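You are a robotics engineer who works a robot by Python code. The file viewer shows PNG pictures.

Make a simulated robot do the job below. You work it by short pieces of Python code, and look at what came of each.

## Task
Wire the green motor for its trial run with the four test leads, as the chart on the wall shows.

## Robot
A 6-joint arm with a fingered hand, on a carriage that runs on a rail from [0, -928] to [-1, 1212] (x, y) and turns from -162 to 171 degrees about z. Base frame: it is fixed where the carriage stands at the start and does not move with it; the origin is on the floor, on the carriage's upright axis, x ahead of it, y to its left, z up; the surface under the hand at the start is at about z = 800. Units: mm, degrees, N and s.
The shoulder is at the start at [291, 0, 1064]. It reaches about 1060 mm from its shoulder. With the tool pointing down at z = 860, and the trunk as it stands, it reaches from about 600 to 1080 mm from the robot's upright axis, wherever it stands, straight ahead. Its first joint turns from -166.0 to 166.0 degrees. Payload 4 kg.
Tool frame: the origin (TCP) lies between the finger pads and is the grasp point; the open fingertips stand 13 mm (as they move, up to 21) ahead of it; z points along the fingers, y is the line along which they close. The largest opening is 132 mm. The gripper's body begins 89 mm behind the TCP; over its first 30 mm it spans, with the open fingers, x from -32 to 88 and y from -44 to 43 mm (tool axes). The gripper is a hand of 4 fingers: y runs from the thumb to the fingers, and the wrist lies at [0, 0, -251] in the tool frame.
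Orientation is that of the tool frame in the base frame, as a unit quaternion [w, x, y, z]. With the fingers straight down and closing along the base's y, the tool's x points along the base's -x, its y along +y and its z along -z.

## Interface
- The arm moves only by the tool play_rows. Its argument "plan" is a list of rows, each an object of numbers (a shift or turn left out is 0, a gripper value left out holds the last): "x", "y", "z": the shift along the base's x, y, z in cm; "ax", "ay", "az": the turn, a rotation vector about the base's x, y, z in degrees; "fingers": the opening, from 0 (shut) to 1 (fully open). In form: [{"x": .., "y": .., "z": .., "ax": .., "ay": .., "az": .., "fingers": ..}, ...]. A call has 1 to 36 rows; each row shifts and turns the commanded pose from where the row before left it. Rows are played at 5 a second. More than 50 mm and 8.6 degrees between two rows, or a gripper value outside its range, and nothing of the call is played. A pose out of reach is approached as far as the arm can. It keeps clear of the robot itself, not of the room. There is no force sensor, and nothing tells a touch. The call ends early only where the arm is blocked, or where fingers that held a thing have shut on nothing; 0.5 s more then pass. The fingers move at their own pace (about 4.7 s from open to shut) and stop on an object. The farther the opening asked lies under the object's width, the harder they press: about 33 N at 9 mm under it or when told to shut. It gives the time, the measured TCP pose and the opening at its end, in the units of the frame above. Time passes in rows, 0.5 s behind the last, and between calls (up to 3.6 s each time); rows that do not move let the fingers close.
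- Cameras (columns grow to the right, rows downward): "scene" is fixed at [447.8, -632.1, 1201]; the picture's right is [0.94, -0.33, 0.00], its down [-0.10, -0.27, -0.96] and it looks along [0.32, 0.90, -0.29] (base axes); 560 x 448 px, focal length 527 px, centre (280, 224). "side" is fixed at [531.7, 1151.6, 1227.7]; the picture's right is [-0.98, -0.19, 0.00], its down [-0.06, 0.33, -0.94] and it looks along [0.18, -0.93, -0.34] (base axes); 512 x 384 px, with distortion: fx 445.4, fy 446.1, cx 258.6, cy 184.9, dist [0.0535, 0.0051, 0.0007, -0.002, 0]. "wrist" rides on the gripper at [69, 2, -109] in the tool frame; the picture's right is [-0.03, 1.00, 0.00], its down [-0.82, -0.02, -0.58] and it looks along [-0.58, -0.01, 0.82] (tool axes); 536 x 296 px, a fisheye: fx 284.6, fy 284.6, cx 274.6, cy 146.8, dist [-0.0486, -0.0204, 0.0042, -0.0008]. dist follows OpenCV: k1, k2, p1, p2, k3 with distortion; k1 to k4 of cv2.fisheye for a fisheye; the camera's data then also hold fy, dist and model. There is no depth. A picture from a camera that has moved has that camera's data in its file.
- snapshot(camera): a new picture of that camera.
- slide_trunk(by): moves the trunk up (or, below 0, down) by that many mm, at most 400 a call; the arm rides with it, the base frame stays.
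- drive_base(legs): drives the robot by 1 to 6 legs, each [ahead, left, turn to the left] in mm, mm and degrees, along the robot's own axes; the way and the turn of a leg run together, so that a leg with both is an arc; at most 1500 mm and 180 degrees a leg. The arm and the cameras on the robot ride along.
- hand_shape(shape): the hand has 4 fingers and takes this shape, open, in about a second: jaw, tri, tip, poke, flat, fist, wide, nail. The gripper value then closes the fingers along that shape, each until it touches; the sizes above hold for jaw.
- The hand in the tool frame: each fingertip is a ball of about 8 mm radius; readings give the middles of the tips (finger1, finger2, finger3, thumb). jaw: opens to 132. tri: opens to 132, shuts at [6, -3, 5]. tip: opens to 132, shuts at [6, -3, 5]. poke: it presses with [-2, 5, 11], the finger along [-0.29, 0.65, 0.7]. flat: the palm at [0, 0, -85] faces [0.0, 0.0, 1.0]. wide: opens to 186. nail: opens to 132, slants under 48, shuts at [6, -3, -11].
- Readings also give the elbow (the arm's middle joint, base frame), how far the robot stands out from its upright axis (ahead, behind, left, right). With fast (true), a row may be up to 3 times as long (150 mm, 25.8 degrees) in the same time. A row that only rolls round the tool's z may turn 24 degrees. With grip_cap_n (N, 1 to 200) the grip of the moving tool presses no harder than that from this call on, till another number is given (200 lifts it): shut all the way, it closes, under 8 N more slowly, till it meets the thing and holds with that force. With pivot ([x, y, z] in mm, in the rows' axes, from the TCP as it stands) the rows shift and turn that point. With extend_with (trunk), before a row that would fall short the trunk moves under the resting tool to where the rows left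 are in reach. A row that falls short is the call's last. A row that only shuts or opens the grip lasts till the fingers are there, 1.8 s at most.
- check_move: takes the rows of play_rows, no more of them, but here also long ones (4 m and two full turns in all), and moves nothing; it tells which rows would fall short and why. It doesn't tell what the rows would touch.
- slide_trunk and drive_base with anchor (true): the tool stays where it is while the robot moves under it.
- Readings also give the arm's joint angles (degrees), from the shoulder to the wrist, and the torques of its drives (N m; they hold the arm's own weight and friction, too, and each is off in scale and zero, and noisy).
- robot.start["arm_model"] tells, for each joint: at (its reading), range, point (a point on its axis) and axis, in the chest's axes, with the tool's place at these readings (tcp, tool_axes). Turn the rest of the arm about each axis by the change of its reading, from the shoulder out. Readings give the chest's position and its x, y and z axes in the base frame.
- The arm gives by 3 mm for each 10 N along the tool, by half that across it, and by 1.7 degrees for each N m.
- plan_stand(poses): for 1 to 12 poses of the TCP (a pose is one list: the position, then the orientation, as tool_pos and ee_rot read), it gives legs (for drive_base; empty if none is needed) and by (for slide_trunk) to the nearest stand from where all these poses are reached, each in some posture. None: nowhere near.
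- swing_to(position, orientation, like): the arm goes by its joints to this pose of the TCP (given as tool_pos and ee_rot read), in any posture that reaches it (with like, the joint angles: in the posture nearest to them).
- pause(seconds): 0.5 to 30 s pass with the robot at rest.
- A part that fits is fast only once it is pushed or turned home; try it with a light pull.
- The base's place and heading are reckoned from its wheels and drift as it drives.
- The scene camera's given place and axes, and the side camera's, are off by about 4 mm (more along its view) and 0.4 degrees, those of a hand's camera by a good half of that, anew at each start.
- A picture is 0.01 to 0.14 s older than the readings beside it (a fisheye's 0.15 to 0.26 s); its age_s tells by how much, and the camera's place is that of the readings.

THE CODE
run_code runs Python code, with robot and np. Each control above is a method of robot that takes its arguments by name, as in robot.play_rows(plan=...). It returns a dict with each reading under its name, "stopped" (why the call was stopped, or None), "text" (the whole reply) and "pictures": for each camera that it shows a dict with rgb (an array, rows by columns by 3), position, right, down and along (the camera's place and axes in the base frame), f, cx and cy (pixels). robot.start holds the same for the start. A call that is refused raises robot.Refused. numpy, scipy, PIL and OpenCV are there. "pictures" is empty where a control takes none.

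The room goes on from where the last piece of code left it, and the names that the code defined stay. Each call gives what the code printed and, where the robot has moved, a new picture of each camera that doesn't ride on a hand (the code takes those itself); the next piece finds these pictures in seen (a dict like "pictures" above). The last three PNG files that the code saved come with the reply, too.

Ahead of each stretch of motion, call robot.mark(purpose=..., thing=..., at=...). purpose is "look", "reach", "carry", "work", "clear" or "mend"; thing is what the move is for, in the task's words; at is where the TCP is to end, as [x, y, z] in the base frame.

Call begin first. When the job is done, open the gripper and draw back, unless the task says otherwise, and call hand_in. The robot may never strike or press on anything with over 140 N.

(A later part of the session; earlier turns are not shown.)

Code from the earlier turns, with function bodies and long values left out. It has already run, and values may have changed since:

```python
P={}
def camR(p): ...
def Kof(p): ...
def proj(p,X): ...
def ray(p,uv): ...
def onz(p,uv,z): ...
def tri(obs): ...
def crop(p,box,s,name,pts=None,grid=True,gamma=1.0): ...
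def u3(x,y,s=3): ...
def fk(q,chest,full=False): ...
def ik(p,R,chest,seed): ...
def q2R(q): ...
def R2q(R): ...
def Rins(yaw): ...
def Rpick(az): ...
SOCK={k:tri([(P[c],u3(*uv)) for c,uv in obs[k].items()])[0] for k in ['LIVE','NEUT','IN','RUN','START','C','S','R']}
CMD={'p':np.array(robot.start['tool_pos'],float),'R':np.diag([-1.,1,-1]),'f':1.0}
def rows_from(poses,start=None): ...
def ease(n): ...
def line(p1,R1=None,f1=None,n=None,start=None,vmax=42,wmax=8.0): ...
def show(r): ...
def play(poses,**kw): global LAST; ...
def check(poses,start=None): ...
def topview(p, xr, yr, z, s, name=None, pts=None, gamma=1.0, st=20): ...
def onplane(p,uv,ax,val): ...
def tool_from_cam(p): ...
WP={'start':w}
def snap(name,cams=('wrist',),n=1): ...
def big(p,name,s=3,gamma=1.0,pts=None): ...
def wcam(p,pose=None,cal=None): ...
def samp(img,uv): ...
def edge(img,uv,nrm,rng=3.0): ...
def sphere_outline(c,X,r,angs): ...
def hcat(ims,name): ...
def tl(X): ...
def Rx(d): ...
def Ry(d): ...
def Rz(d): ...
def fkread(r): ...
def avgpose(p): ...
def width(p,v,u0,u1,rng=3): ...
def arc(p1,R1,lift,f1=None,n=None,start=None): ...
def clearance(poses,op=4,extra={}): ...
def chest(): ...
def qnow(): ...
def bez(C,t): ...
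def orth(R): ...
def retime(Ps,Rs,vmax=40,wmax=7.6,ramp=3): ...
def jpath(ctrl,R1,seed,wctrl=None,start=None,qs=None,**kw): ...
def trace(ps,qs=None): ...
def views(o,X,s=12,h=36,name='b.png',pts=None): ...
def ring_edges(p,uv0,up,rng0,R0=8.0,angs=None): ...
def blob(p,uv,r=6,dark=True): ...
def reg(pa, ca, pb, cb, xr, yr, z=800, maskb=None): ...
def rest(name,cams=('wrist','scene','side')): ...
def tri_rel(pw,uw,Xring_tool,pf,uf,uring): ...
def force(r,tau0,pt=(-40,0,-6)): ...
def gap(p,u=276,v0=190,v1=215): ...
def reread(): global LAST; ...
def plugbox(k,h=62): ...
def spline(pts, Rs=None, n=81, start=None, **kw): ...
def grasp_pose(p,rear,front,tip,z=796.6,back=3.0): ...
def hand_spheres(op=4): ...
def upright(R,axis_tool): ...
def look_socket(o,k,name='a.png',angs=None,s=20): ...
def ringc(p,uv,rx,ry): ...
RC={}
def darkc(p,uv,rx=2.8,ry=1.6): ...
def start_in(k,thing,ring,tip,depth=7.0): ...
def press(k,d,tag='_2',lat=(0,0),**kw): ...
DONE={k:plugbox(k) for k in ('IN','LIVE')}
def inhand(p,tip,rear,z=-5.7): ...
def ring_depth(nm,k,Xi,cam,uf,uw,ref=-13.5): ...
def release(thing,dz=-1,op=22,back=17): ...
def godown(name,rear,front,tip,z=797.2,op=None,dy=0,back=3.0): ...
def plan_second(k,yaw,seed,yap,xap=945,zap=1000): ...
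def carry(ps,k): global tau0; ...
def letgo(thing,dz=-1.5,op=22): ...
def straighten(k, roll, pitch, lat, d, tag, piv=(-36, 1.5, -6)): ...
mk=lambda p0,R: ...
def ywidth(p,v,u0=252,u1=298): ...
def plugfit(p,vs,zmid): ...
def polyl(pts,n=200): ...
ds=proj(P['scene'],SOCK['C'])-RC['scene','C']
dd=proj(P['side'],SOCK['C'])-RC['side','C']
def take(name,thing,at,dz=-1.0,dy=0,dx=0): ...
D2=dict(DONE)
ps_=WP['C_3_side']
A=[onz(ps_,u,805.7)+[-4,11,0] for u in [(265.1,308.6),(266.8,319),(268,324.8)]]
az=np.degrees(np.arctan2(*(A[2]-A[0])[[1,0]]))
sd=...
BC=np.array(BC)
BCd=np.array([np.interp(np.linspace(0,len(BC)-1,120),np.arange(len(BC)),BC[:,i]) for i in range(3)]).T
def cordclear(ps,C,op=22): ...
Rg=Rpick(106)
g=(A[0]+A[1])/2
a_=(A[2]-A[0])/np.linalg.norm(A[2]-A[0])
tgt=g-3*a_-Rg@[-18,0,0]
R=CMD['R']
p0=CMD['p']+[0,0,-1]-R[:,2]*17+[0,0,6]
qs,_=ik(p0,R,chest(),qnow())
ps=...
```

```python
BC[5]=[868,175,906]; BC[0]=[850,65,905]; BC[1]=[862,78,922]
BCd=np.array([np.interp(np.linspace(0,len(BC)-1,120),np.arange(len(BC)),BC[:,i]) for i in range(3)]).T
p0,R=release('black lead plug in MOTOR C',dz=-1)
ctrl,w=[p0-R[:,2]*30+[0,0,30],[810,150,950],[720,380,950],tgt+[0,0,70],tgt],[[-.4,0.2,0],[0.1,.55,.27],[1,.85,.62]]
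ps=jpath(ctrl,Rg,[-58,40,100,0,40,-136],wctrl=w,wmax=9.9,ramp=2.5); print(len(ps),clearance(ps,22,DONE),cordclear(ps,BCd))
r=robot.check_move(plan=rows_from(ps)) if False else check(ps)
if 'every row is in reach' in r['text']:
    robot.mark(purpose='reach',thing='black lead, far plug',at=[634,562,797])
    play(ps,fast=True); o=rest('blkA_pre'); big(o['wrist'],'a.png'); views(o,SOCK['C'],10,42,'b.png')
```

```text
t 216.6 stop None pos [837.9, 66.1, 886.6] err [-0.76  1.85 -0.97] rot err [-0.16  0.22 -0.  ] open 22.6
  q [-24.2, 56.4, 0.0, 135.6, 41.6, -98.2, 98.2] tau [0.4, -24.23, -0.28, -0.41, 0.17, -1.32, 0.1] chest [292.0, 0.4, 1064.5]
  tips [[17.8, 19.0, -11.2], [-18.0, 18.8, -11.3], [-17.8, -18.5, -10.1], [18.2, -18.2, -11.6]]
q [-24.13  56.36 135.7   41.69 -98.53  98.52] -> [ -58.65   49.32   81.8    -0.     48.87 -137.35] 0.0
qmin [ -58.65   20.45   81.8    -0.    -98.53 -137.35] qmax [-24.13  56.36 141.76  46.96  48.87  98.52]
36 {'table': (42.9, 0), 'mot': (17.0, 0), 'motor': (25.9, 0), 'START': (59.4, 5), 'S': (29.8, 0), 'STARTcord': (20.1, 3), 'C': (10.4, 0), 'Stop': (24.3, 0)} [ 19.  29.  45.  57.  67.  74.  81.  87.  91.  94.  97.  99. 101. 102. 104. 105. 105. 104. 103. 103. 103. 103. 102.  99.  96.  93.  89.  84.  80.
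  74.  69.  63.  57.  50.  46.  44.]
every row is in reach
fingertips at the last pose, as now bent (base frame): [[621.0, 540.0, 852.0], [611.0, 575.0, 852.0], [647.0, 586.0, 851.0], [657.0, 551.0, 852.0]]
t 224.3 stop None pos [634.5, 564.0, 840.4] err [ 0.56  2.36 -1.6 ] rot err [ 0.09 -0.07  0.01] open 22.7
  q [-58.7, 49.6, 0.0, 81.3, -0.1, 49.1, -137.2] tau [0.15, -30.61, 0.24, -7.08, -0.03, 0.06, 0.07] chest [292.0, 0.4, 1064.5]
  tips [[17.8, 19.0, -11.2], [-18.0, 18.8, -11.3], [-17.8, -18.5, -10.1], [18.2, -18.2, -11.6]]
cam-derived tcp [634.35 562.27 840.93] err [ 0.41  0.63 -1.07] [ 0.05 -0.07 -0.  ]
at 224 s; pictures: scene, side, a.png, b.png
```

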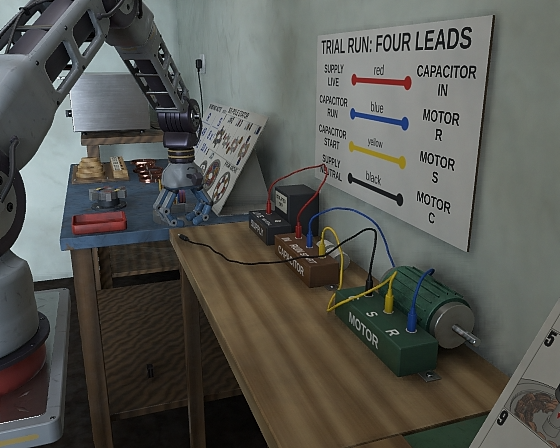

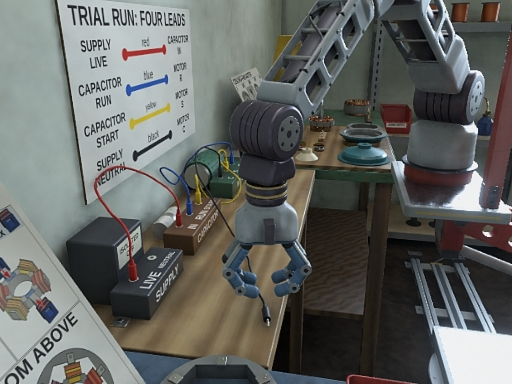

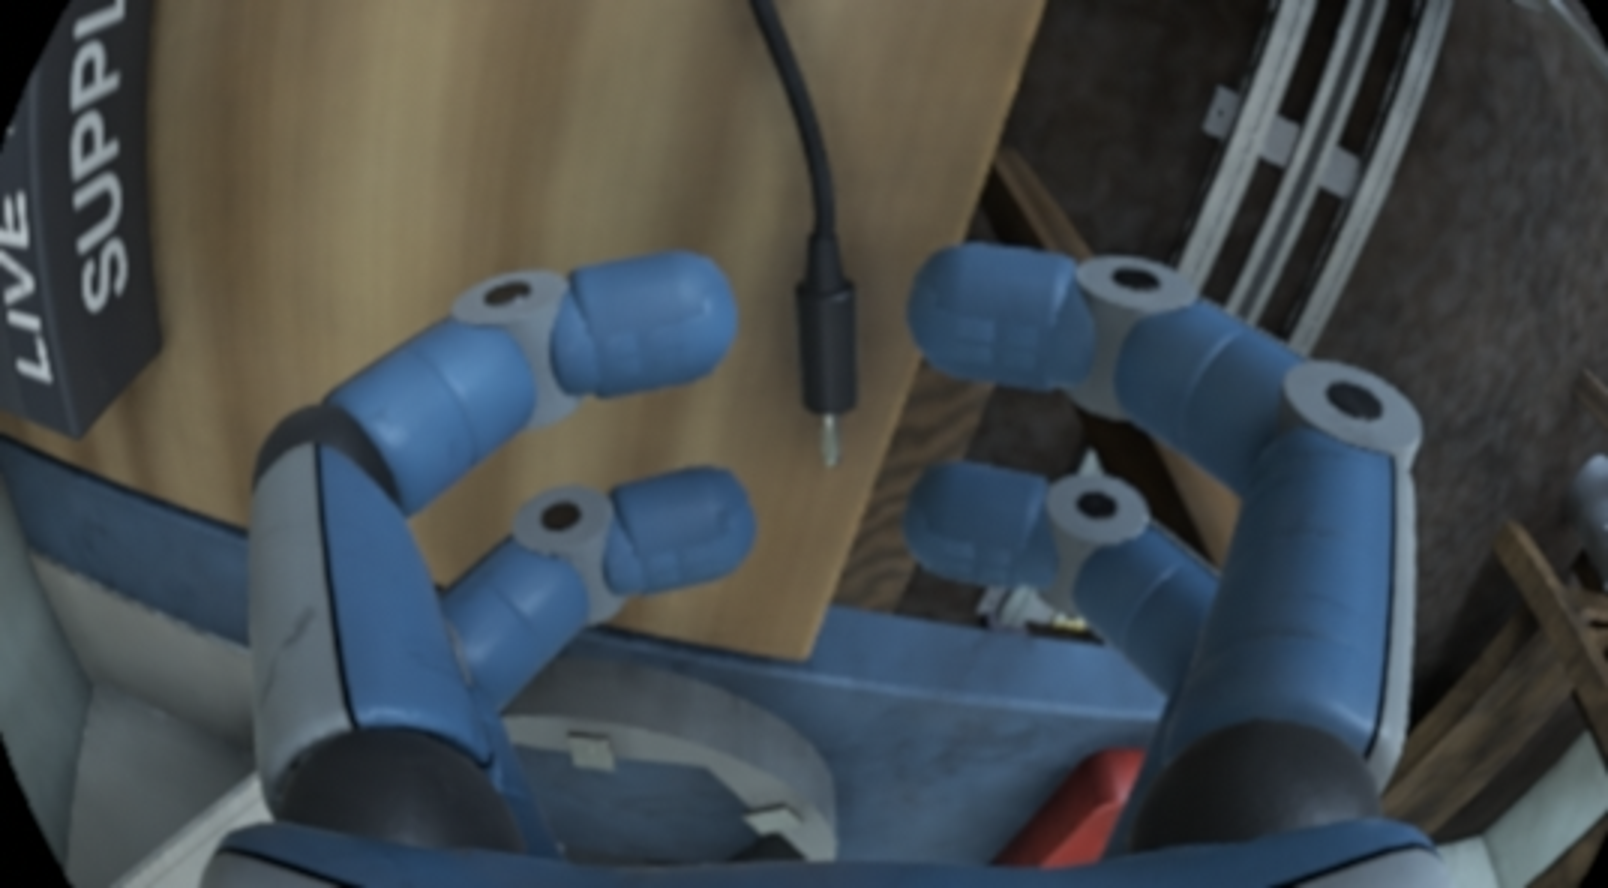

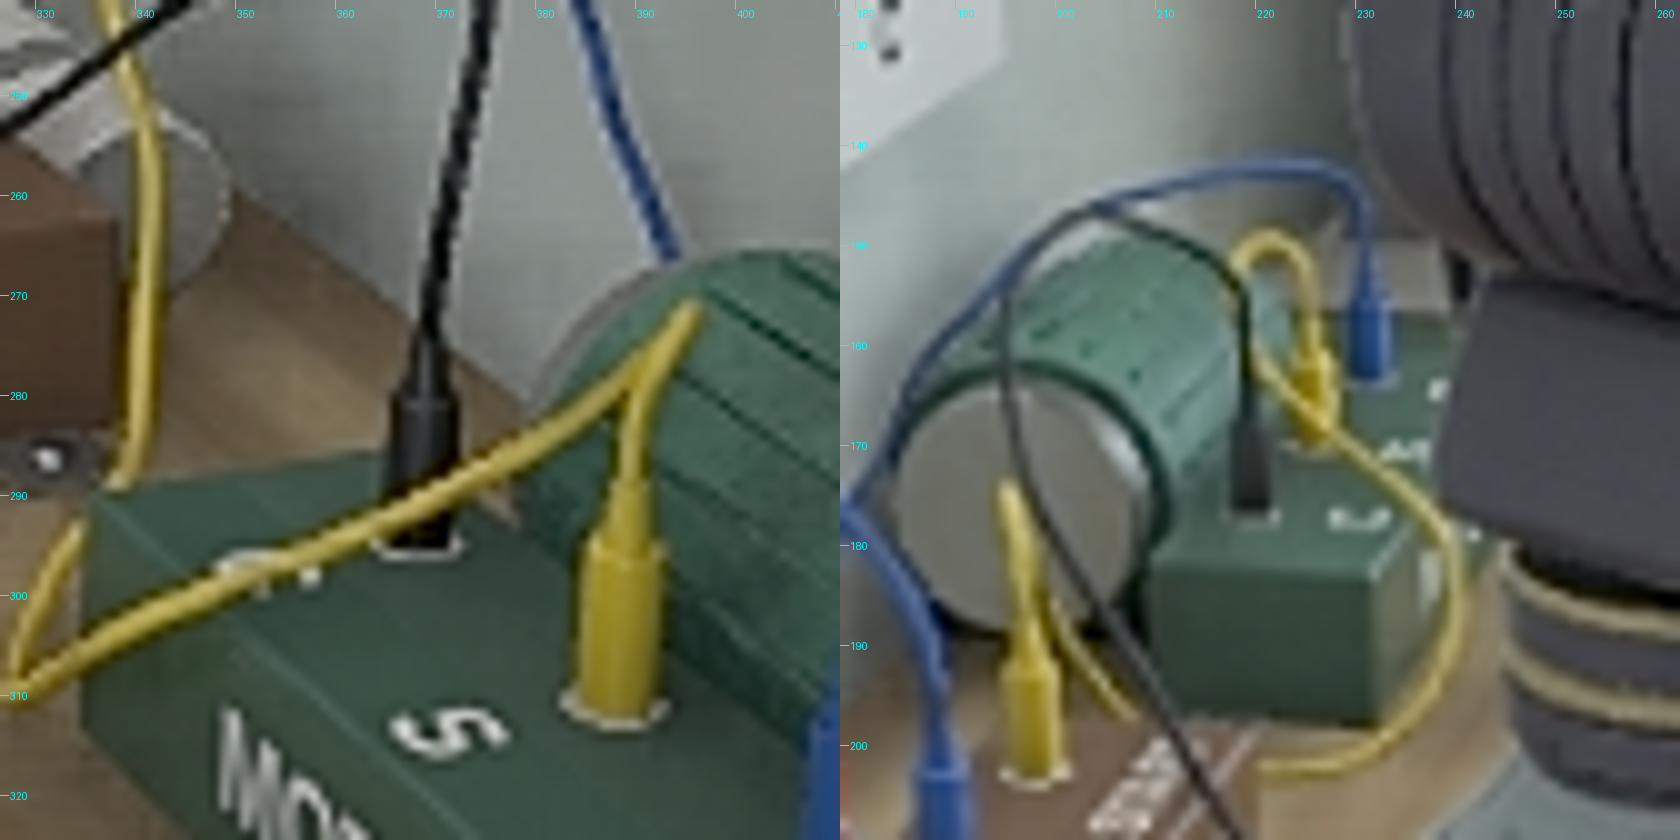

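```python
c=wcam(WP['blkA_pre'],WP['blkA_pre']['cmd']); print('edge',onz(c,u3(905,400),800),onz(c,u3(990,160),800))
godown('blkA',(826,288),(829.5,408),(831,464),op=18,back=3.5)
```

```text
edge [610.24 584.82 800.  ] [610.34 530.06 800.  ]
plug [633.62 561.4  805.6 ] [626.15 587.31 805.6 ] [622.23 601.02 805.6 ] az 106.03652609808685 tgt [635.82 553.69 797.2 ]
{'table': (-0.8, 6)}
t 226.0 stop None pos [637.7, 556.1, 796.6] err [ 1.88  2.41 -0.6 ] rot err [ 0.09 -0.07  0.06] open 17.0
  q [-58.1, 52.8, 0.0, 82.6, -0.1, 44.5, -137.9] tau [-0.22, -29.68, 0.35, -6.67, -0.09, -0.06, 0.24] chest [291.9, 0.4, 1064.5]
  tips [[18.6, 16.7, -11.3], [-17.7, 17.3, -11.6], [-17.7, -15.4, -11.5], [17.7, -16.7, -11.3]]
cam-derived tcp [637.73 554.54 797.05] err [ 1.91  0.84 -0.15] [ 0.14 -0.05  0.02]
F [ 0.19 -0.93 -0.84]
at 226 s; pictures: scene, side, a.png
```

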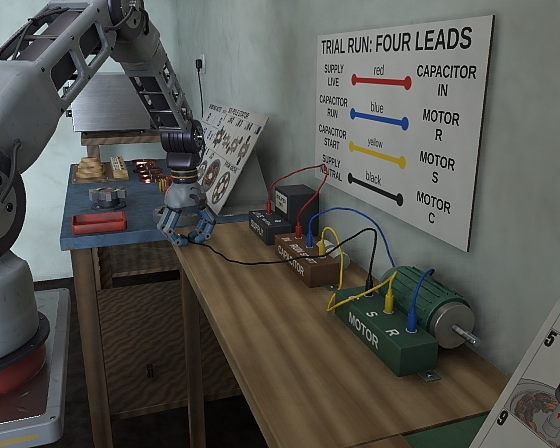

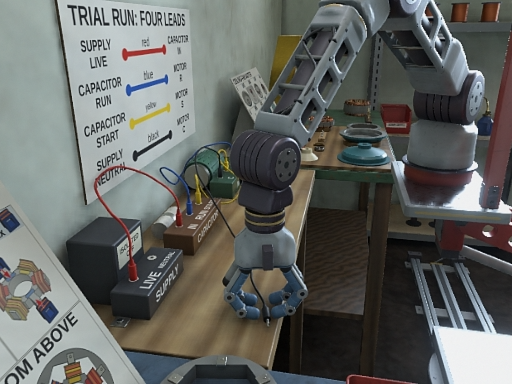

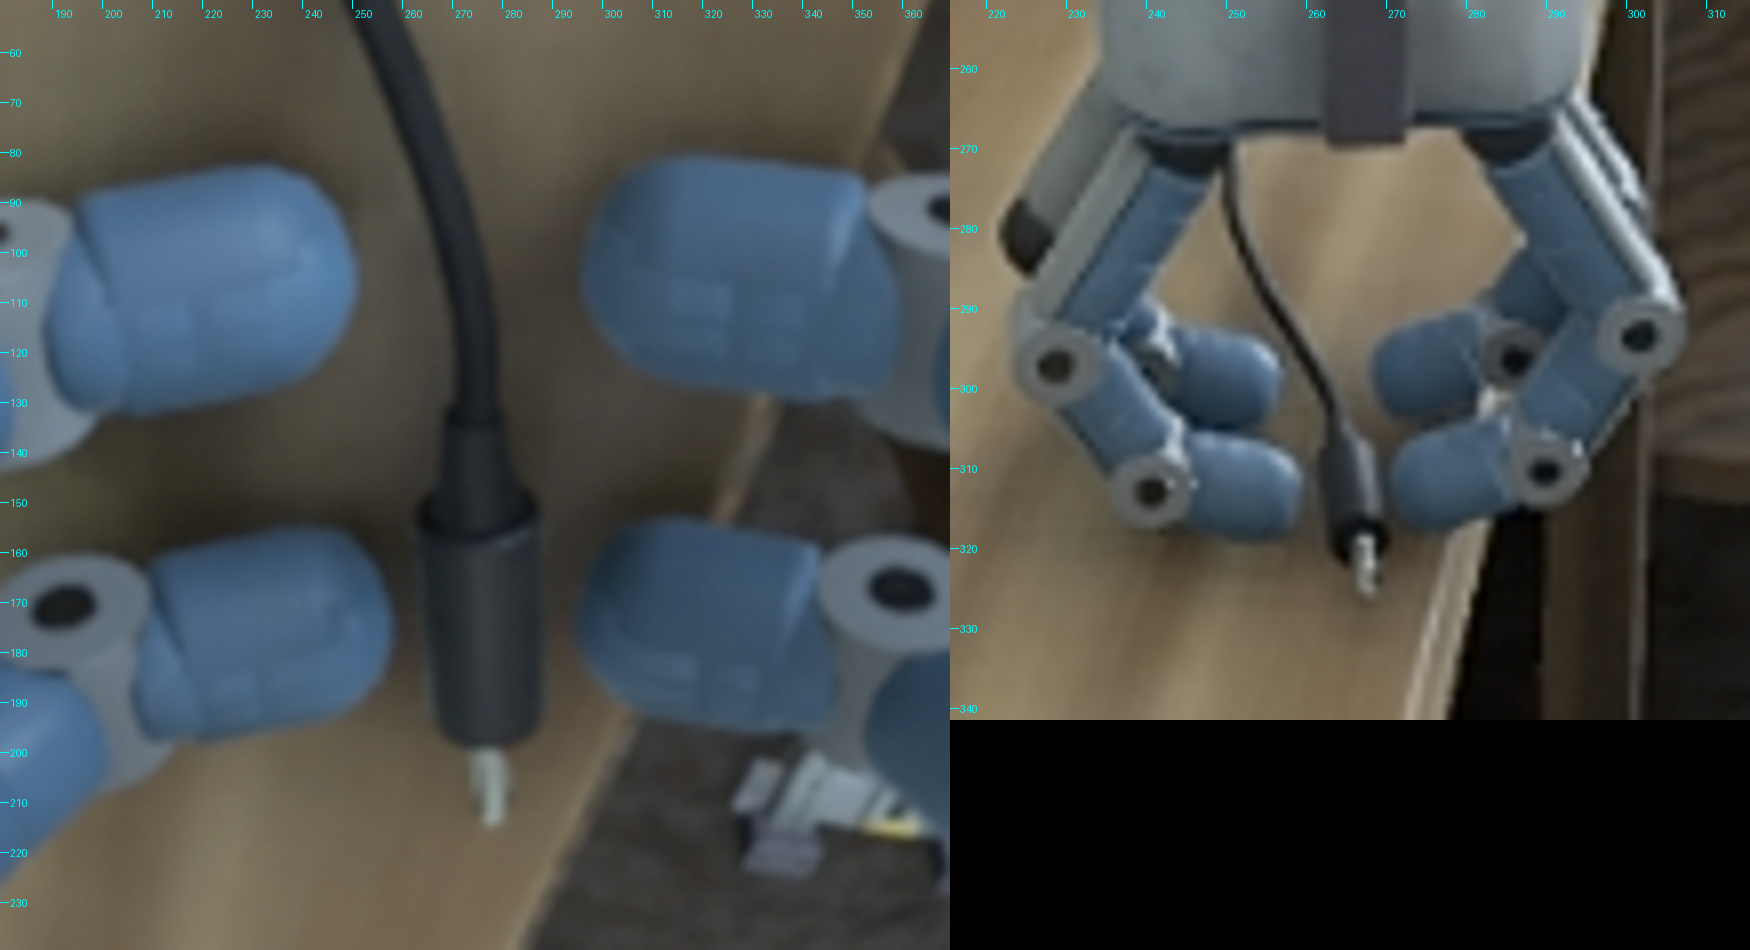

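```python
o=take('blkA','black lead, far plug, to SUPPLY NEUTRAL',[853,505,906],dz=-1.0,dx=1.0)
```

```text
t 228.1 stop None pos [637.0, 554.8, 797.3] err [0.9  2.07 1.1 ] rot err [-0.07 -0.09  0.06] open 3.4
  q [-58.2, 52.8, 0.0, 82.8, -0.2, 44.4, -137.8] tau [-0.07, -28.09, 0.16, -5.64, 0.02, -0.23, 0.12] chest [291.9, 0.3, 1064.5]
  tips [[18.3, 7.2, -11.1], [-17.7, 11.7, -11.2], [-17.8, -10.5, -11.1], [18.5, -7.8, -11.4]]
cam-derived tcp [636.4  553.52 796.98] err [0.3  0.78 0.78] [-0.07 -0.13  0.09]
t 229.4 stop None pos [637.7, 554.4, 822.7] err [ 1.6   1.67 -1.5 ] rot err [ 0.09 -0.07  0.06] open 2.7
  q [-58.0, 50.4, 0.0, 83.0, -0.1, 46.5, -138.0] tau [-0.77, -30.28, 0.06, -6.95, -0.01, 0.18, 0.2] chest [292.0, 0.4, 1064.5]
  tips [[18.3, 7.2, -11.1], [-17.7, 11.7, -11.2], [-17.8, -10.5, -11.1], [18.5, -7.8, -11.4]]
cam-derived tcp [637.01 552.65 822.34] err [ 0.91 -0.08 -1.86] [ 0.05 -0.07  0.06]
at 231 s; pictures: scene, side, a.png
```

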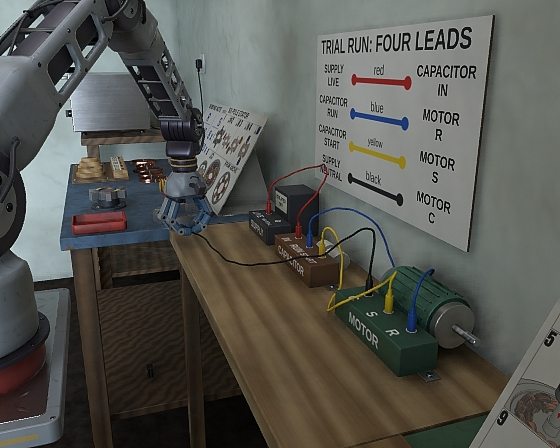

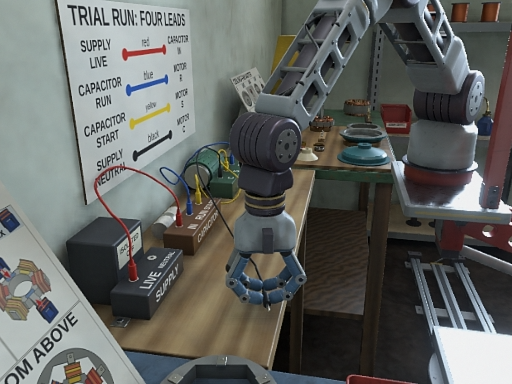

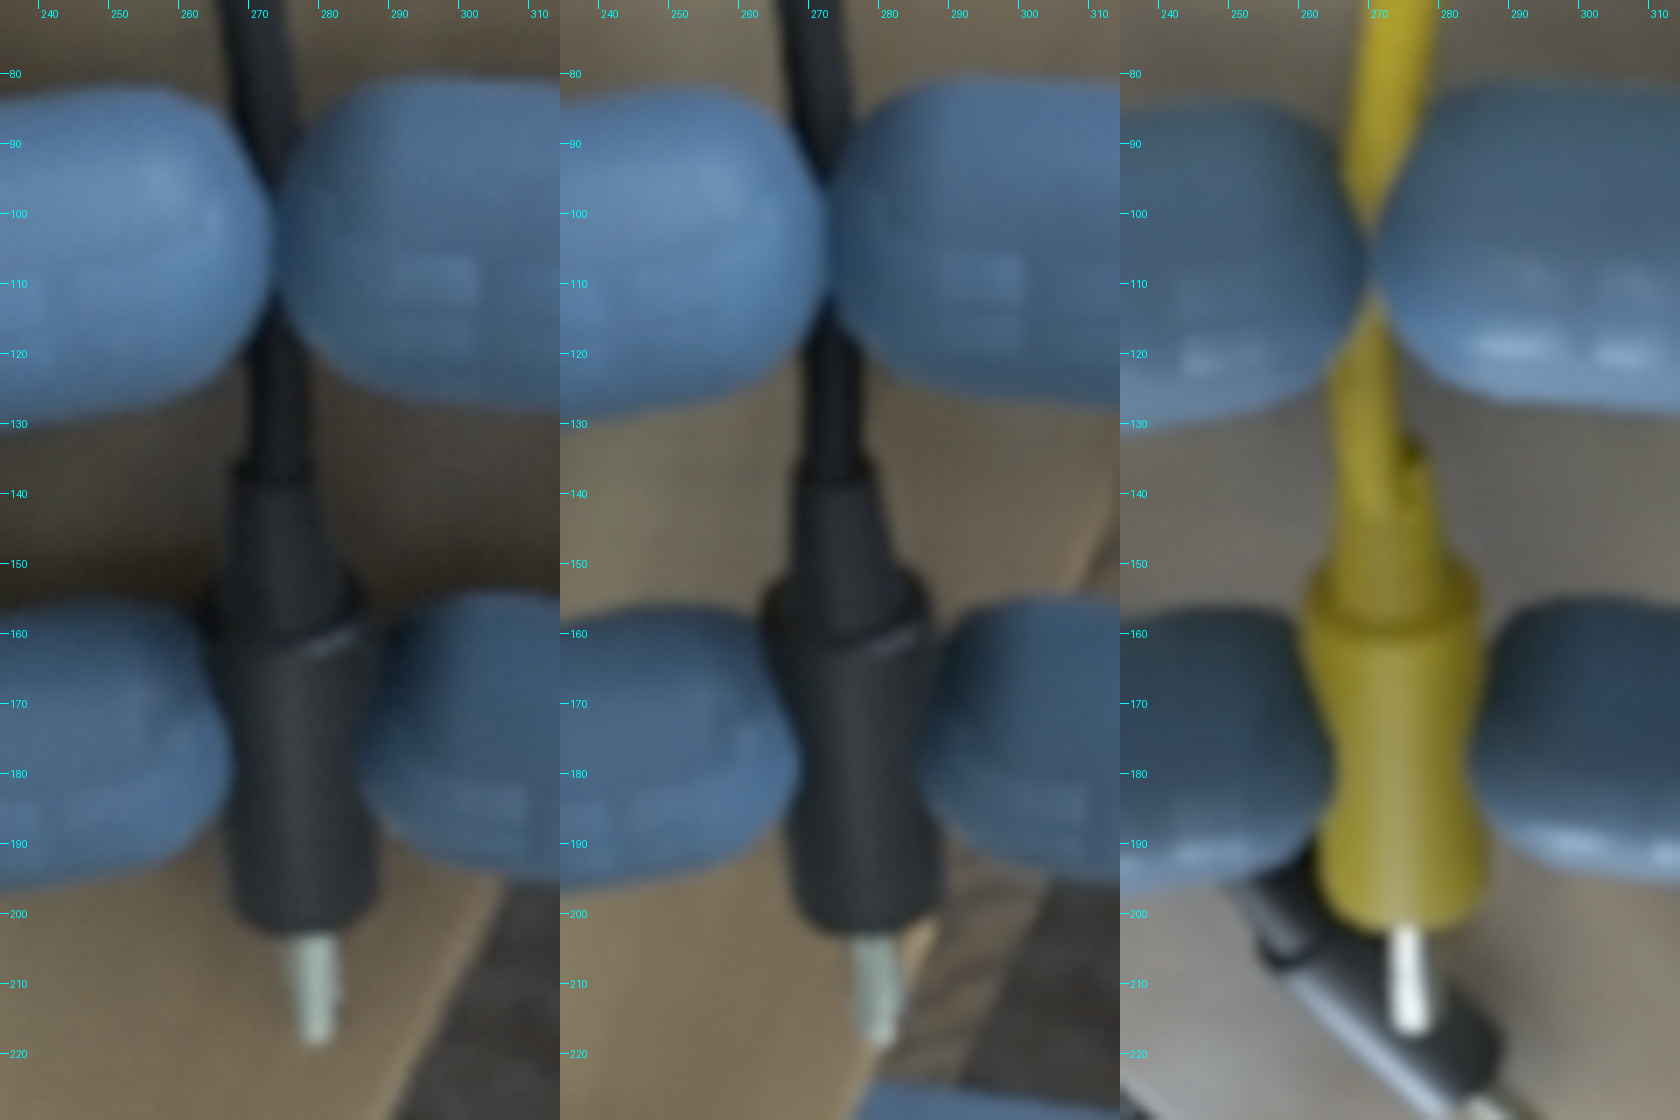

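```python
TIP,AX=inhand(WP['blkA_lift'],(280.3,218.3),(275.4,156.5),-7.3)
print(np.degrees(np.arctan2(AX[1],-AX[0])))
k='NEUT'; D2=dict(DONE)
# red cord course
o={c:WP['blkA_lift_'+c] for c in ('scene','side')}
ds2=proj(P['scene'],SOCK[k])-RC['scene',k]; dd2=proj(P['side'],SOCK[k])-RC['side',k]; print(ds2,dd2)
sd=polyl([(132,258),(128,238),(118,221),(103,205),(96,190),(98,176),(112,167),(135,169),(158,181),(173,196),(179,208)])
RCd=[]
for u in [(269,200),(271,188),(282,177),(300,170),(318,166),(326,168),(323,185),(310,203),(300,218)]:
    best=min((sum(np.linalg.norm(x) for x in e),tuple(X)) for X,e in (tri([(P['scene'],np.array(u)+ds2),(P['side'],s+dd2)]) for s in sd))
    print(u,np.array(best[1]),round(best[0],2)); RCd.append(best[1])
RCd=np.array(RCd)
for yaw in (0,4,8,12):
    R1=upright(Rins(yaw),[AX[0],AX[1]*.6,0])
    fin=SOCK[k]*[1,1,0]+[0,0,825]-R1@TIP
    print(yaw,fin,clearance([(fin,R1,0)],4,D2),clearance([(fin,R1,0)],22,D2), ik(fin,R1,chest(),np.array([-60,64,93,-118,79,-110.])))
```

```text
tip [-52.65   2.    -7.3 ] rear [-9.04  0.34 -8.1 ]
2.1822685696660957
[ 0.58 -0.11] [1.9  0.88]
(269, 200) [844.67 570.94 879.86] 0.0
(271, 188) [812.38 458.82 936.82] 0.28
(282, 177) [836.88 453.57 961.54] 0.24
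(300, 170) [910.59 531.13 958.33] 0.24
(318, 166) [938.65 488.39 973.62] 0.1
(326, 168) [931.31 427.25 980.21] 0.2
(323, 185) [945.7  472.63 931.25] 0.24
(310, 203) [914.   474.37 889.69] 0.24
(300, 218) [845.93 366.34 889.02] 0.28
0 [850.87 505.58 877.68] {'table': (19.9, 0), 'sup': (-4.3, 0), 'cap': (34.7, 0), 'tall': (12.1, 0), 'LIVE': (15.7, 0), 'INcord': (54.9, 0)} {'table': (19.9, 0), 'sup': (1.6, 0), 'cap': (28.6, 0), 'tall': (15.1, 0), 'LIVE': (8.9, 0), 'INcord': (50.0, 0)} (array([ -58.68,   65.34,   90.69, -119.09,   77.82, -109.47]), np.float64(3.128847284050989e-13))
4 [850.8  506.09 877.68] {'table': (19.8, 0), 'sup': (-4.3, 0), 'cap': (32.2, 0), 'tall': (12.2, 0), 'LIVE': (18.3, 0), 'INcord': (50.6, 0)} {'table': (19.8, 0), 'sup': (1.6, 0), 'cap': (26.2, 0), 'tall': (13.8, 0), 'IN': (59.0, 0), 'LIVE': (12.1, 0), 'INcord': (45.4, 0)} (array([ -57.75,   64.4 ,   93.68, -124.23,   77.26, -106.66]), np.float64(2.575663785976634e-13))
8 [850.69 506.59 877.68] {'table': (19.7, 0), 'sup': (-4.3, 0), 'cap': (30.0, 0), 'tall': (12.4, 0), 'LIVE': (21.1, 0), 'INcord': (46.5, 0)} {'table': (19.7, 0), 'sup': (1.7, 0), 'cap': (24.1, 0), 'tall': (12.5, 0), 'IN': (55.3, 0), 'LIVE': (13.9, 0), 'INcord': (41.0, 0)} (array([ -56.68,   63.58,   96.4 , -129.56,   76.95, -103.98]), np.float64(2.811242971403419e-13))
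12 [850.55 507.08 877.68] {'table': (19.7, 0), 'sup': (-4.3, 0), 'cap': (28.1, 0), 'tall': (12.5, 0), 'IN': (58.3, 0), 'LIVE': (23.6, 0), 'INcord': (42.6, 0)} {'table': (19.7, 0), 'sup': (1.8, 0), 'cap': (22.2, 0), 'tall': (11.2, 0), 'IN': (52.0, 0), 'LIVE': (16.0, 0), 'INcord': (36.8, 0)} (array([ -55.47,   62.87,   98.85, -135.05,   76.86, -101.48]), np.float64(2.908121447894333e-13))
at 231 s; pictures: none, as the robot has not moved
```

```python
R1=upright(Rins(5),[AX[0],AX[1]*.6,0]); pre=SOCK['NEUT']*[1,1,0]+[1.5,0,854.5]-R1@TIP; print(pre)
Rr=np.array([[844,575,885],[846,574,910],[865,565,935],[910,531,958],[935,488,974],[931,430,975],[900,400,935],[865,380,912],[845,372,889]],float)
Rd=np.array([np.interp(np.linspace(0,len(Rr)-1,80),np.arange(len(Rr)),Rr[:,i]) for i in range(3)]).T
p0=CMD['p']
ctrl,w=[[p0[0]+25,p0[1]-25,885],[760,500,950],pre+[-18,0,35],pre],[[.15,.15,.15],[.95,.95,.95],[1,1,1]]
ps=jpath(ctrl,R1,[-58,62,95,-124,77,-106],wctrl=w); cl=clearance(ps,4,D2); print(len(ps),cl,cordclear(ps,Rd,4))
print([np.round(p+R@TIP).tolist() for p,R,_ in ps][-9:])
print(np.round([np.linalg.norm(p+R[:,0]*30-[846,61,905]) for p,R,_ in ps]))
trace(ps); r=check(ps)
```

```text
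[852.27 506.22 907.18]
q [ -58.08   50.08   83.52   -0.     46.4  -137.96] -> [ -57.37   60.72   96.04 -125.32   76.07 -107.46] 0.0
qmin [ -68.44   47.64   83.43 -125.32   46.4  -137.96] qmax [ -57.37   60.72  100.27   -0.     76.07 -107.46]
20 {'table': (26.5, 0), 'sup': (11.2, 19), 'cap': (47.3, 19), 'tall': (10.8, 19), 'LIVE': (18.2, 19), 'INcord': (48.5, 19)} [142. 140. 137. 134. 132. 131. 130. 128. 124. 119. 115. 110. 105.  98.  88.  75.  58.  38.  31.  28.]
[[702.0, 536.0, 871.0], [715.0, 529.0, 873.0], [730.0, 523.0, 875.0], [748.0, 517.0, 877.0], [769.0, 511.0, 879.0], [796.0, 506.0, 879.0], [827.0, 504.0, 871.0], [842.0, 505.0, 860.0], [845.0, 505.0, 854.0]]
[509. 502. 494. 486. 480. 475. 470. 467. 464. 461. 459. 458. 456. 455. 453. 451. 449. 447. 446. 446.]
[638. 551. 828.] [ -58.   50.   84.   -1.   47. -138.] 0.0 z [ 0.01 -0.01 -1.  ] x [ 0.29 -0.96  0.01]
[642. 548. 837.] [ -59.   49.   84.   -5.   48. -137.] 0.0 z [ 0.05 -0.03 -1.  ] x [ 0.32 -0.95  0.05]
[649. 543. 847.] [ -60.   48.   84.  -11.   49. -135.] 0.0 z [ 0.12 -0.08 -0.99] x [ 0.37 -0.92  0.12]
[658. 539. 858.] [ -61.   48.   83.  -18.   51. -134.] 0.0 z [ 0.21 -0.12 -0.97] x [ 0.42 -0.88  0.2 ]
[666. 535. 867.] [ -63.   48.   83.  -25.   52. -132.] 0.0 z [ 0.29 -0.17 -0.94] x [ 0.46 -0.84  0.29]
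[674. 532. 875.] [ -64.   48.   84.  -32.   54. -130.] 0.0 z [ 0.38 -0.2  -0.9 ] x [ 0.49 -0.78  0.38]
[683. 529. 882.] [ -65.   48.   84.  -39.   56. -128.] 0.0 z [ 0.47 -0.23 -0.85] x [ 0.5  -0.73  0.47]
[691. 526. 889.] [ -66.   48.   85.  -46.   57. -127.] 0.0 z [ 0.55 -0.25 -0.8 ] x [ 0.5  -0.66  0.56]
[700. 523. 895.] [ -67.   49.   86.  -53.   59. -125.] 0.0 z [ 0.63 -0.26 -0.73] x [ 0.49 -0.59  0.64]
[709. 521. 901.] [ -68.   49.   87.  -60.   61. -123.] 0.0 z [ 0.7  -0.27 -0.66] x [ 0.47 -0.52  0.71]
[719. 519. 906.] [ -68.   50.   89.  -67.   62. -122.] 0.0 z [ 0.77 -0.26 -0.58] x [ 0.44 -0.45  0.78]
[729. 516. 912.] [ -68.   50.   91.  -74.   64. -120.] 0.0 z [ 0.83 -0.24 -0.5 ] x [ 0.4  -0.37  0.84]
[740. 514. 917.] [ -68.   51.   93.  -81.   66. -118.] 0.0 z [ 0.89 -0.21 -0.41] x [ 0.35 -0.29  0.89]
[753. 512. 922.] [ -68.   52.   95.  -89.   67. -116.] 0.0 z [ 0.93 -0.17 -0.33] x [ 0.29 -0.22  0.93]
[767. 510. 926.] [ -67.   53.   97.  -97.   69. -114.] 0.0 z [ 0.96 -0.11 -0.24] x [ 0.23 -0.15  0.96]
[784. 508. 929.] [ -65.   53.   99. -106.   71. -112.] 0.0 z [ 0.99 -0.05 -0.16] x [ 0.16 -0.09  0.98]
[807. 506. 930.] [ -62.   55.  100. -116.   74. -110.] 0.0 z [ 1.    0.03 -0.08] x [ 0.08 -0.04  1.  ]
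[835. 506. 924.] [ -59.   58.   99. -124.   76. -108.] 0.0 z [ 1.    0.09 -0.02] x [ 0.02 -0.02  1.  ]
[849. 506. 912.] [ -58.   60.   97. -125.   76. -107.] 0.0 z [ 1.    0.09 -0.  ] x [ 0.   -0.02  1.  ]
[852. 506. 907.] [ -57.   61.   96. -125.   76. -107.] 0.0 z [1.   0.09 0.  ] x [ 0.   -0.02  1.  ]
every row is in reach
fingertips at the last pose, as now bent (base frame): [[843.0, 499.0, 924.0], [843.0, 495.0, 888.0], [841.0, 518.0, 889.0], [841.0, 514.0, 924.0]]
at 235 s; pictures: scene, side
```

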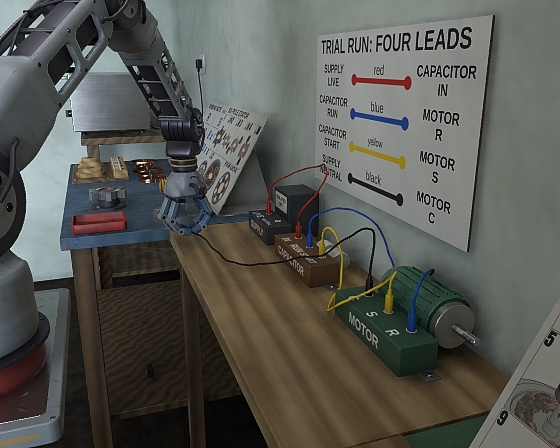

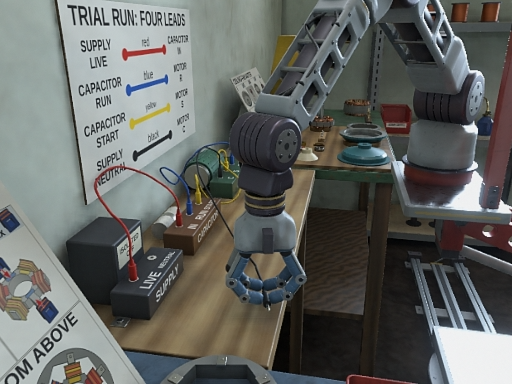

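```python
ps=jpath(ctrl,R1,[-58,62,95,-124,77,-106],wctrl=w,vmax=22); cl=clearance(ps,4,D2); print(len(ps),cl)
r=check(ps)
if 'every row is in reach' in r['text'] and min(v[0] for v in cl.values())>6:
    Xi,Xh=carry(ps,'NEUT'); print(Xi,Xh)
```

```text
q [ -58.08   50.08   83.52   -0.     46.4  -137.96] -> [ -57.37   60.72   96.04 -125.32   76.07 -107.46] 0.0
qmin [ -68.44   47.64   83.43 -125.32   46.4  -137.96] qmax [ -57.37   60.72  100.27   -0.     76.07 -107.46]
21 {'table': (25.8, 0), 'sup': (11.2, 20), 'cap': (47.3, 20), 'tall': (10.8, 20), 'LIVE': (18.2, 20), 'INcord': (48.5, 20)}
every row is in reach
fingertips at the last pose, as now bent (base frame): [[843.0, 499.0, 924.0], [843.0, 495.0, 888.0], [841.0, 518.0, 889.0], [841.0, 514.0, 924.0]]
t 240.8 stop None pos [854.2, 506.7, 906.8] err [ 1.93  0.48 -0.38] rot err [-0.26  0.17  0.27] open 0.2
  q [-57.2, 60.6, 0.0, 96.0, -125.7, 75.6, -107.7] tau [-0.32, -30.68, -0.17, -5.43, -0.35, 1.26, 0.2] chest [292.0, 0.5, 1064.5]
  tips [[18.0, 5.2, -11.1], [-17.5, 11.1, -12.8], [-17.8, -9.2, -11.8], [17.6, -6.7, -9.4]]
cam-derived tcp [851.04 506.06 906.38] err [-1.23 -0.15 -0.8 ] [-0.27  0.27  0.44]
ring by size [-62.5    0.67  -6.13] by height [-62.18   0.67  -6.39] [278.17 227.61] 0.06
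[-62.5    0.67  -6.13] [-62.18   0.67  -6.39]
at 242 s; pictures: scene, side, a.png, b.png
```

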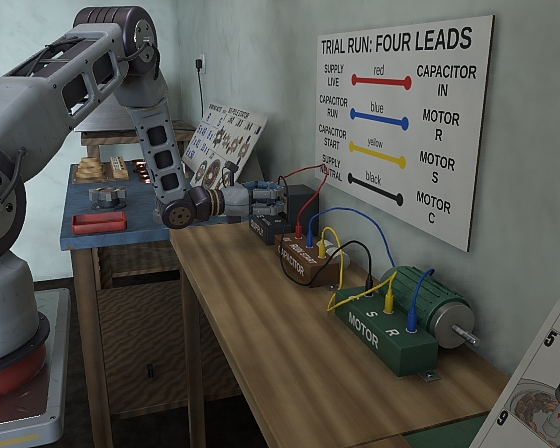

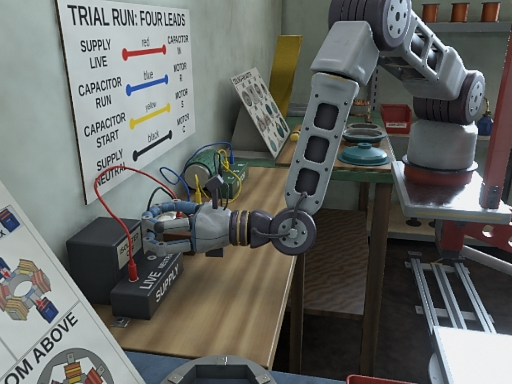

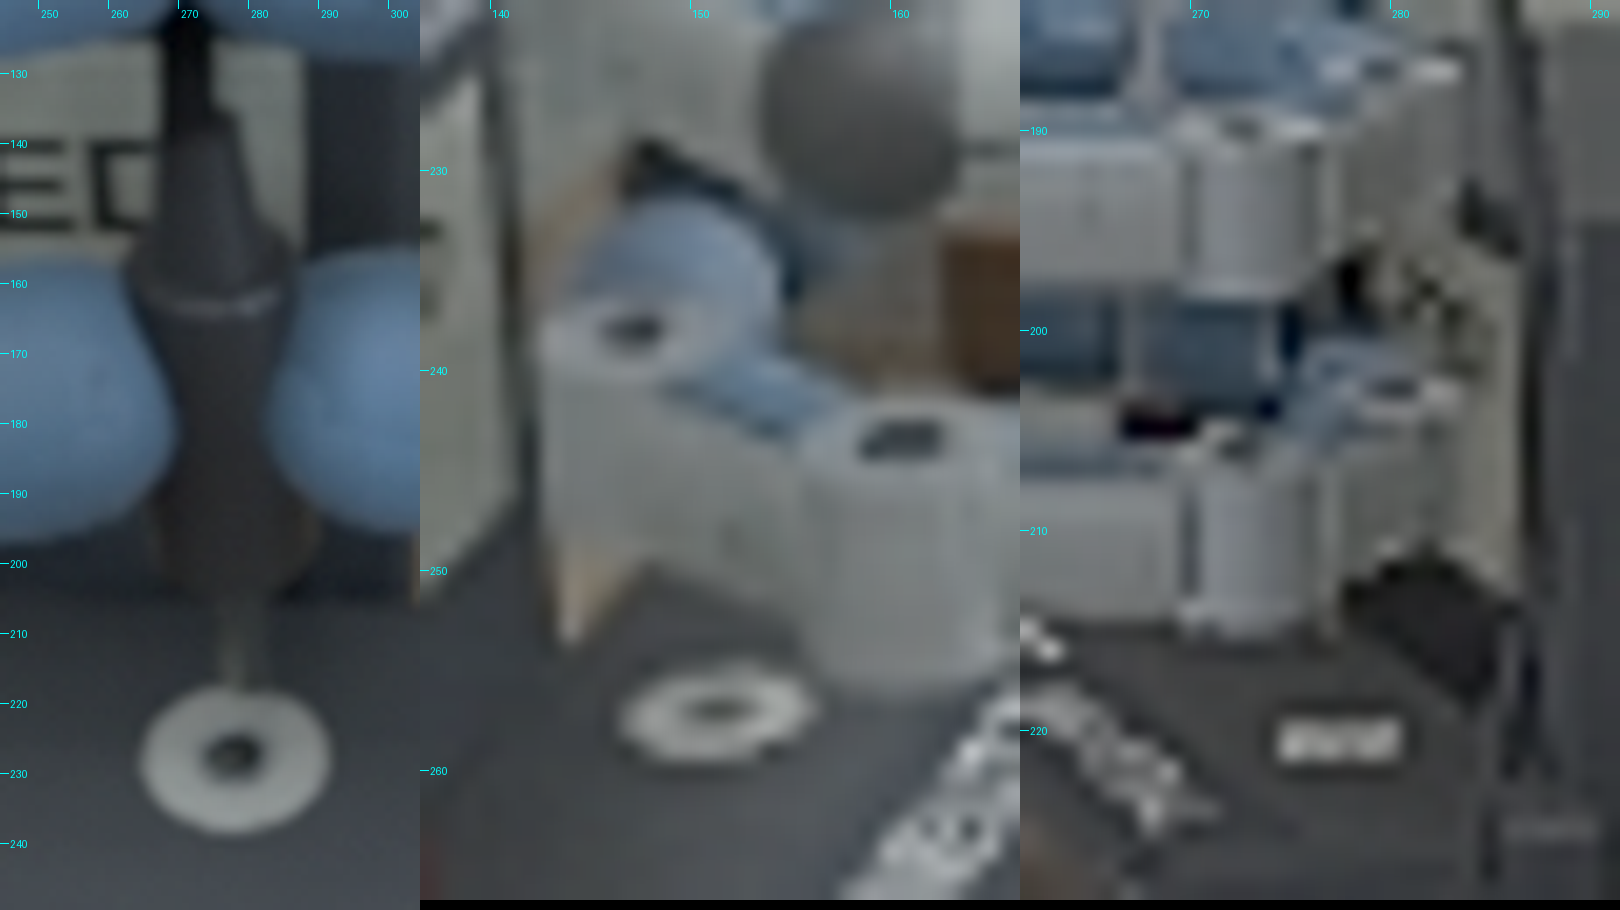

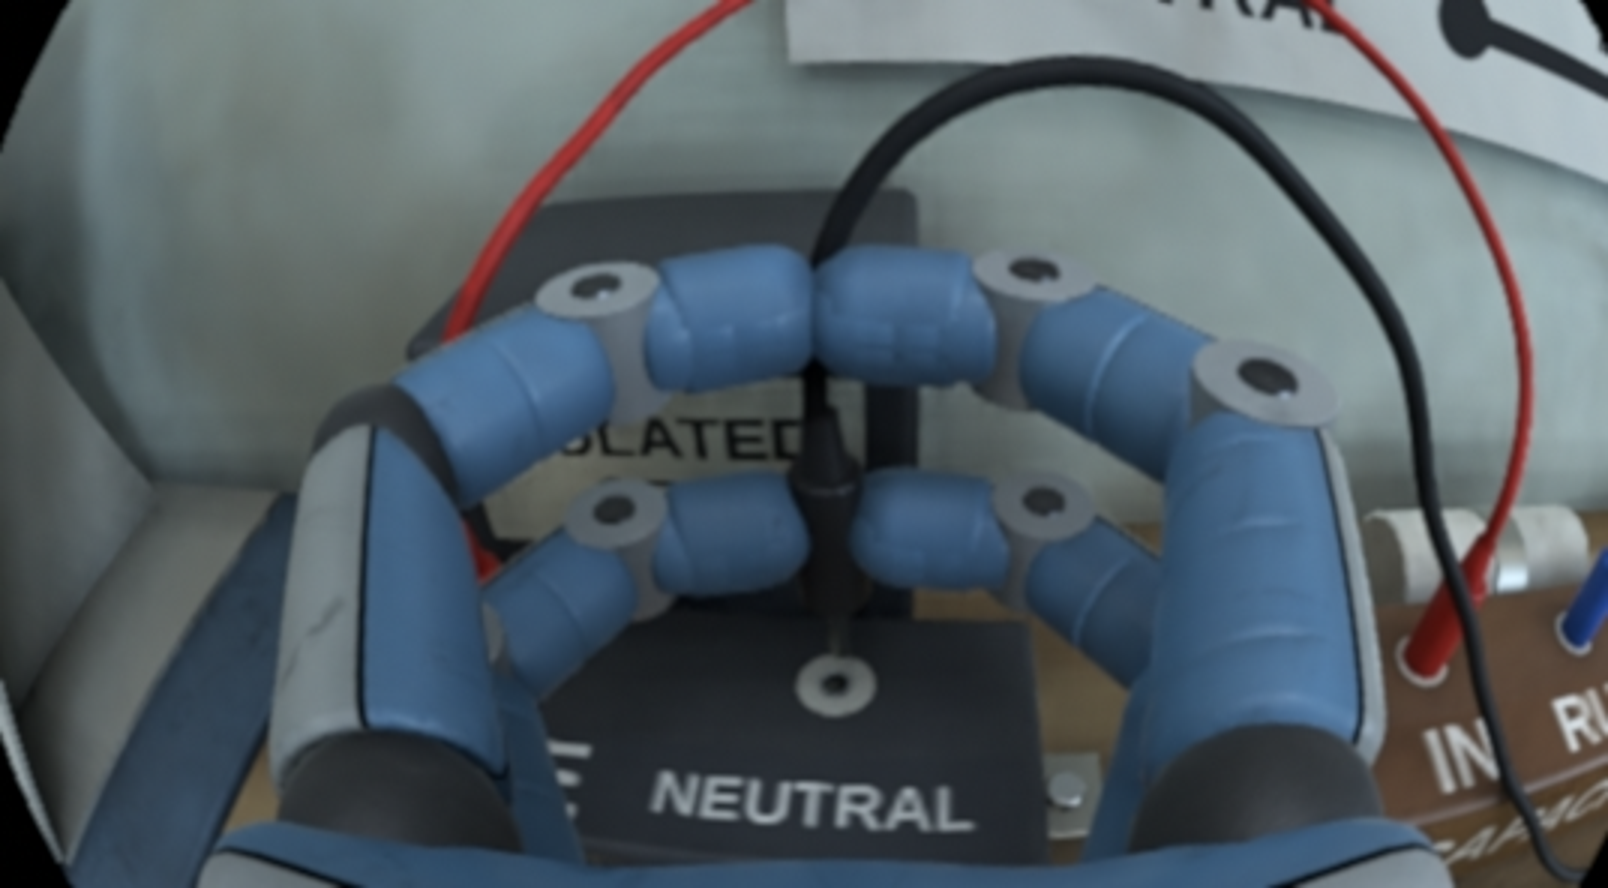

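```python
Xs=ring_depth('NEUT_pre','NEUT',Xi,'side',(147.2,238),(614,510))
Xs2=ring_depth('NEUT_pre','NEUT',Xi,'scene',(280.2,203),(1044,501))
p=WP['NEUT_pre']; print(gap(p,276,126,170),gap(p,278,195,225),gap(WP['C_pre'],274,126,170),gap(WP['C_pre'],276,195,225))
for z in (-7,-8,-9): print(z,onplane(wcam(p),(279.3,218.8),2,z))
for n,vs in [('NEUT_pre',[139,163.5,205,219]),('C_pre',[141.5,166,206.7,220.5])]:
    for z in (-7.5,): print(n,z,*plugfit(WP[n],np.array(vs),z))
hcat([crop(WP[n],(255,125,300,242),9,None,gamma=.45) for n in ('NEUT_pre','C_pre')]+[crop(WP['NEUT_pre_scene'],(268,192,288,226),30,None,gamma=.45)],'a.png')
```

```text
screw [147.33 238.01] [204.2  169.58] (array([-11.2 , -31.73, -13.5 ]), [array([ 0.1, -0.8]), array([0.2, 0.2])]) ring [-63.22   0.66  -5.56]
screw [280.14 202.19] [347.34 166.59] (array([-10.22,  32.34, -13.5 ]), [array([ 0.1, -2.4]), array([-0.3,  0.4])]) ring [-64.05   0.65  -4.91]
[(126.9, 8.2), (134.8, 16.4), (139.1, 4.3), (162.3, 12.8), (164.9, 11.9)] [(218.5, 26.4), (224.0, 30.9)] [(128.0, 21.1), (137.4, 25.0), (141.8, 5.3), (164.8, 13.3), (167.5, 12.9)] [(207.0, 14.2), (217.9, 7.8), (221.6, 18.6)]
-7 [-53.42   1.44  -7.  ]
-8 [-52.24   1.44  -8.  ]
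-9 [-51.06   1.45  -9.  ]
NEUT_pre -7.5 pitch -3.8 rear [-9.61 -6.84] tip [-49.25  -9.46] res [ 0.85 -0.77 -0.49  0.34] w [25.59 22.98]
C_pre -7.5 pitch -3.7 rear [-10.92  -6.86] tip [-50.56  -9.41] res [ 0.93 -0.89 -0.42  0.31] w [25.44 22.83]
at 242 s; pictures: a.png
```

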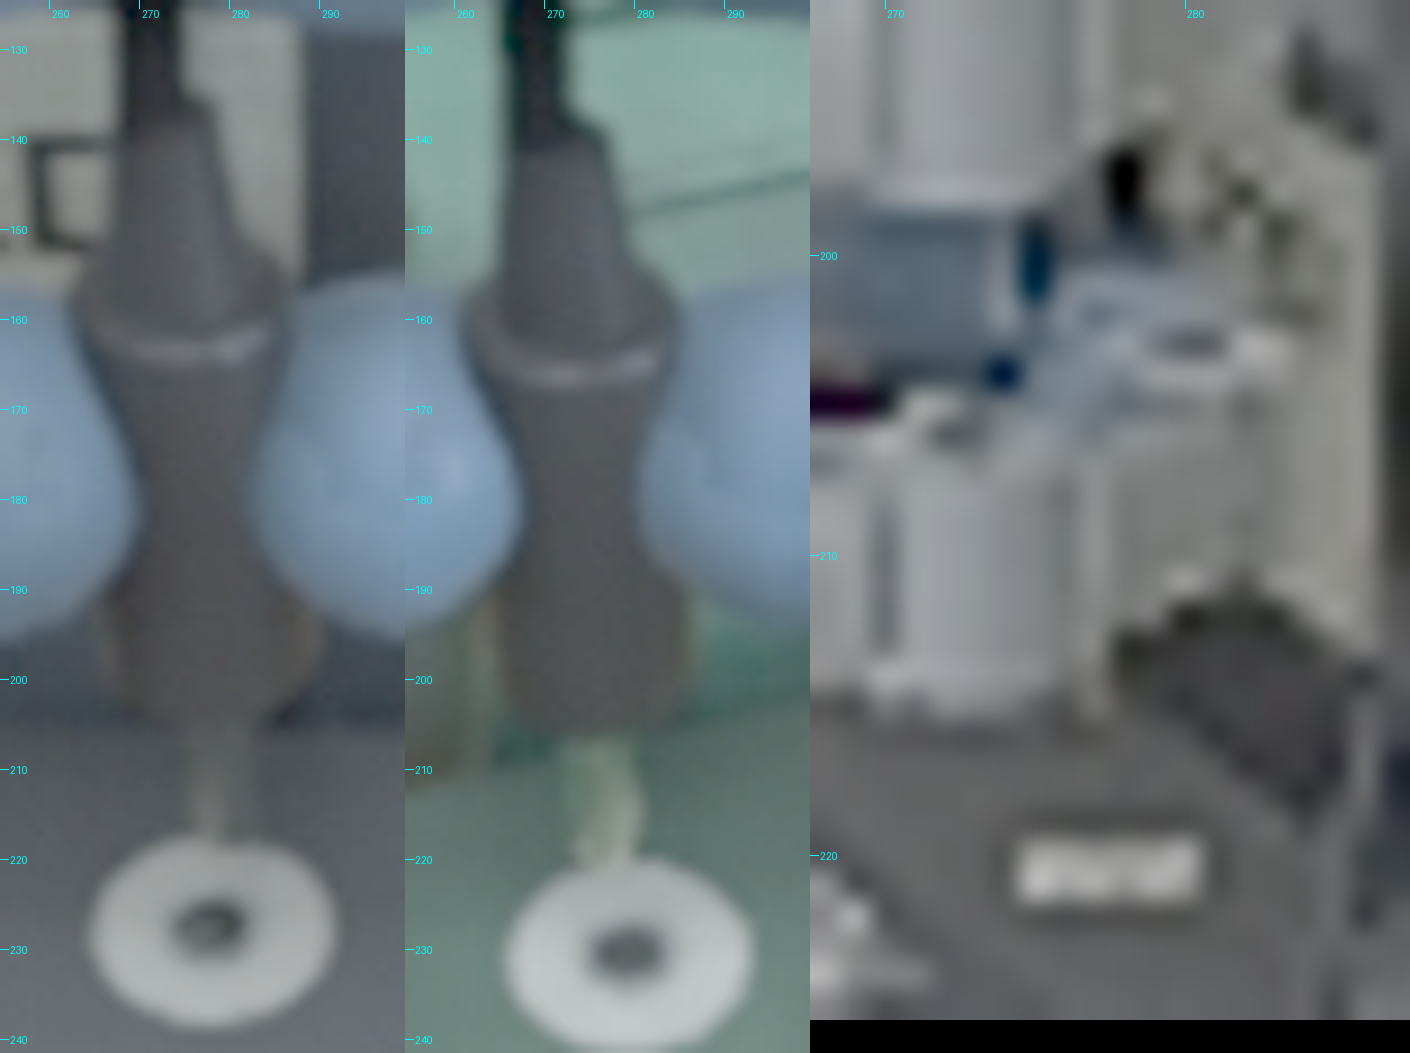

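```python
ring=(Xs+Xi+Xh)/3
o=start_in('NEUT','black lead plug into SUPPLY NEUTRAL',ring,(-52.3,1.35,-7.8)); print(gap(o['wrist'],278,195,222))
```

```text
shift [ 1.69  1.07 -0.  ] height 10.317598210280105
t 243.7 stop None pos [854.5, 508.0, 890.4] err [0.54 0.71 0.54] rot err [-0.18  0.1   0.03] open 0.2
  q [-57.3, 62.9, 0.0, 94.2, -125.4, 76.2, -107.3] tau [-0.24, -28.17, -0.45, -3.17, -0.17, 0.36, 0.18] chest [291.9, 0.3, 1064.6]
  tips [[18.1, 4.8, -11.1], [-17.5, 11.1, -12.8], [-17.8, -9.2, -11.8], [17.6, -6.7, -9.4]]
cam-derived tcp [854.09 506.82 889.56] err [ 0.13 -0.47 -0.3 ] [-0.13  0.09 -0.1 ]
F [ 2.7  -0.88  1.24]
ring by size [-46.47   2.45  -6.64] by height [-44.82   2.44  -8.13] [280.99 210.04] 0.07
[(203.8, 28.0), (208.2, 6.7), (209.8, 6.9), (213.9, 17.5), (220.7, 32.5)]
at 244 s; pictures: scene, side, a.png
```

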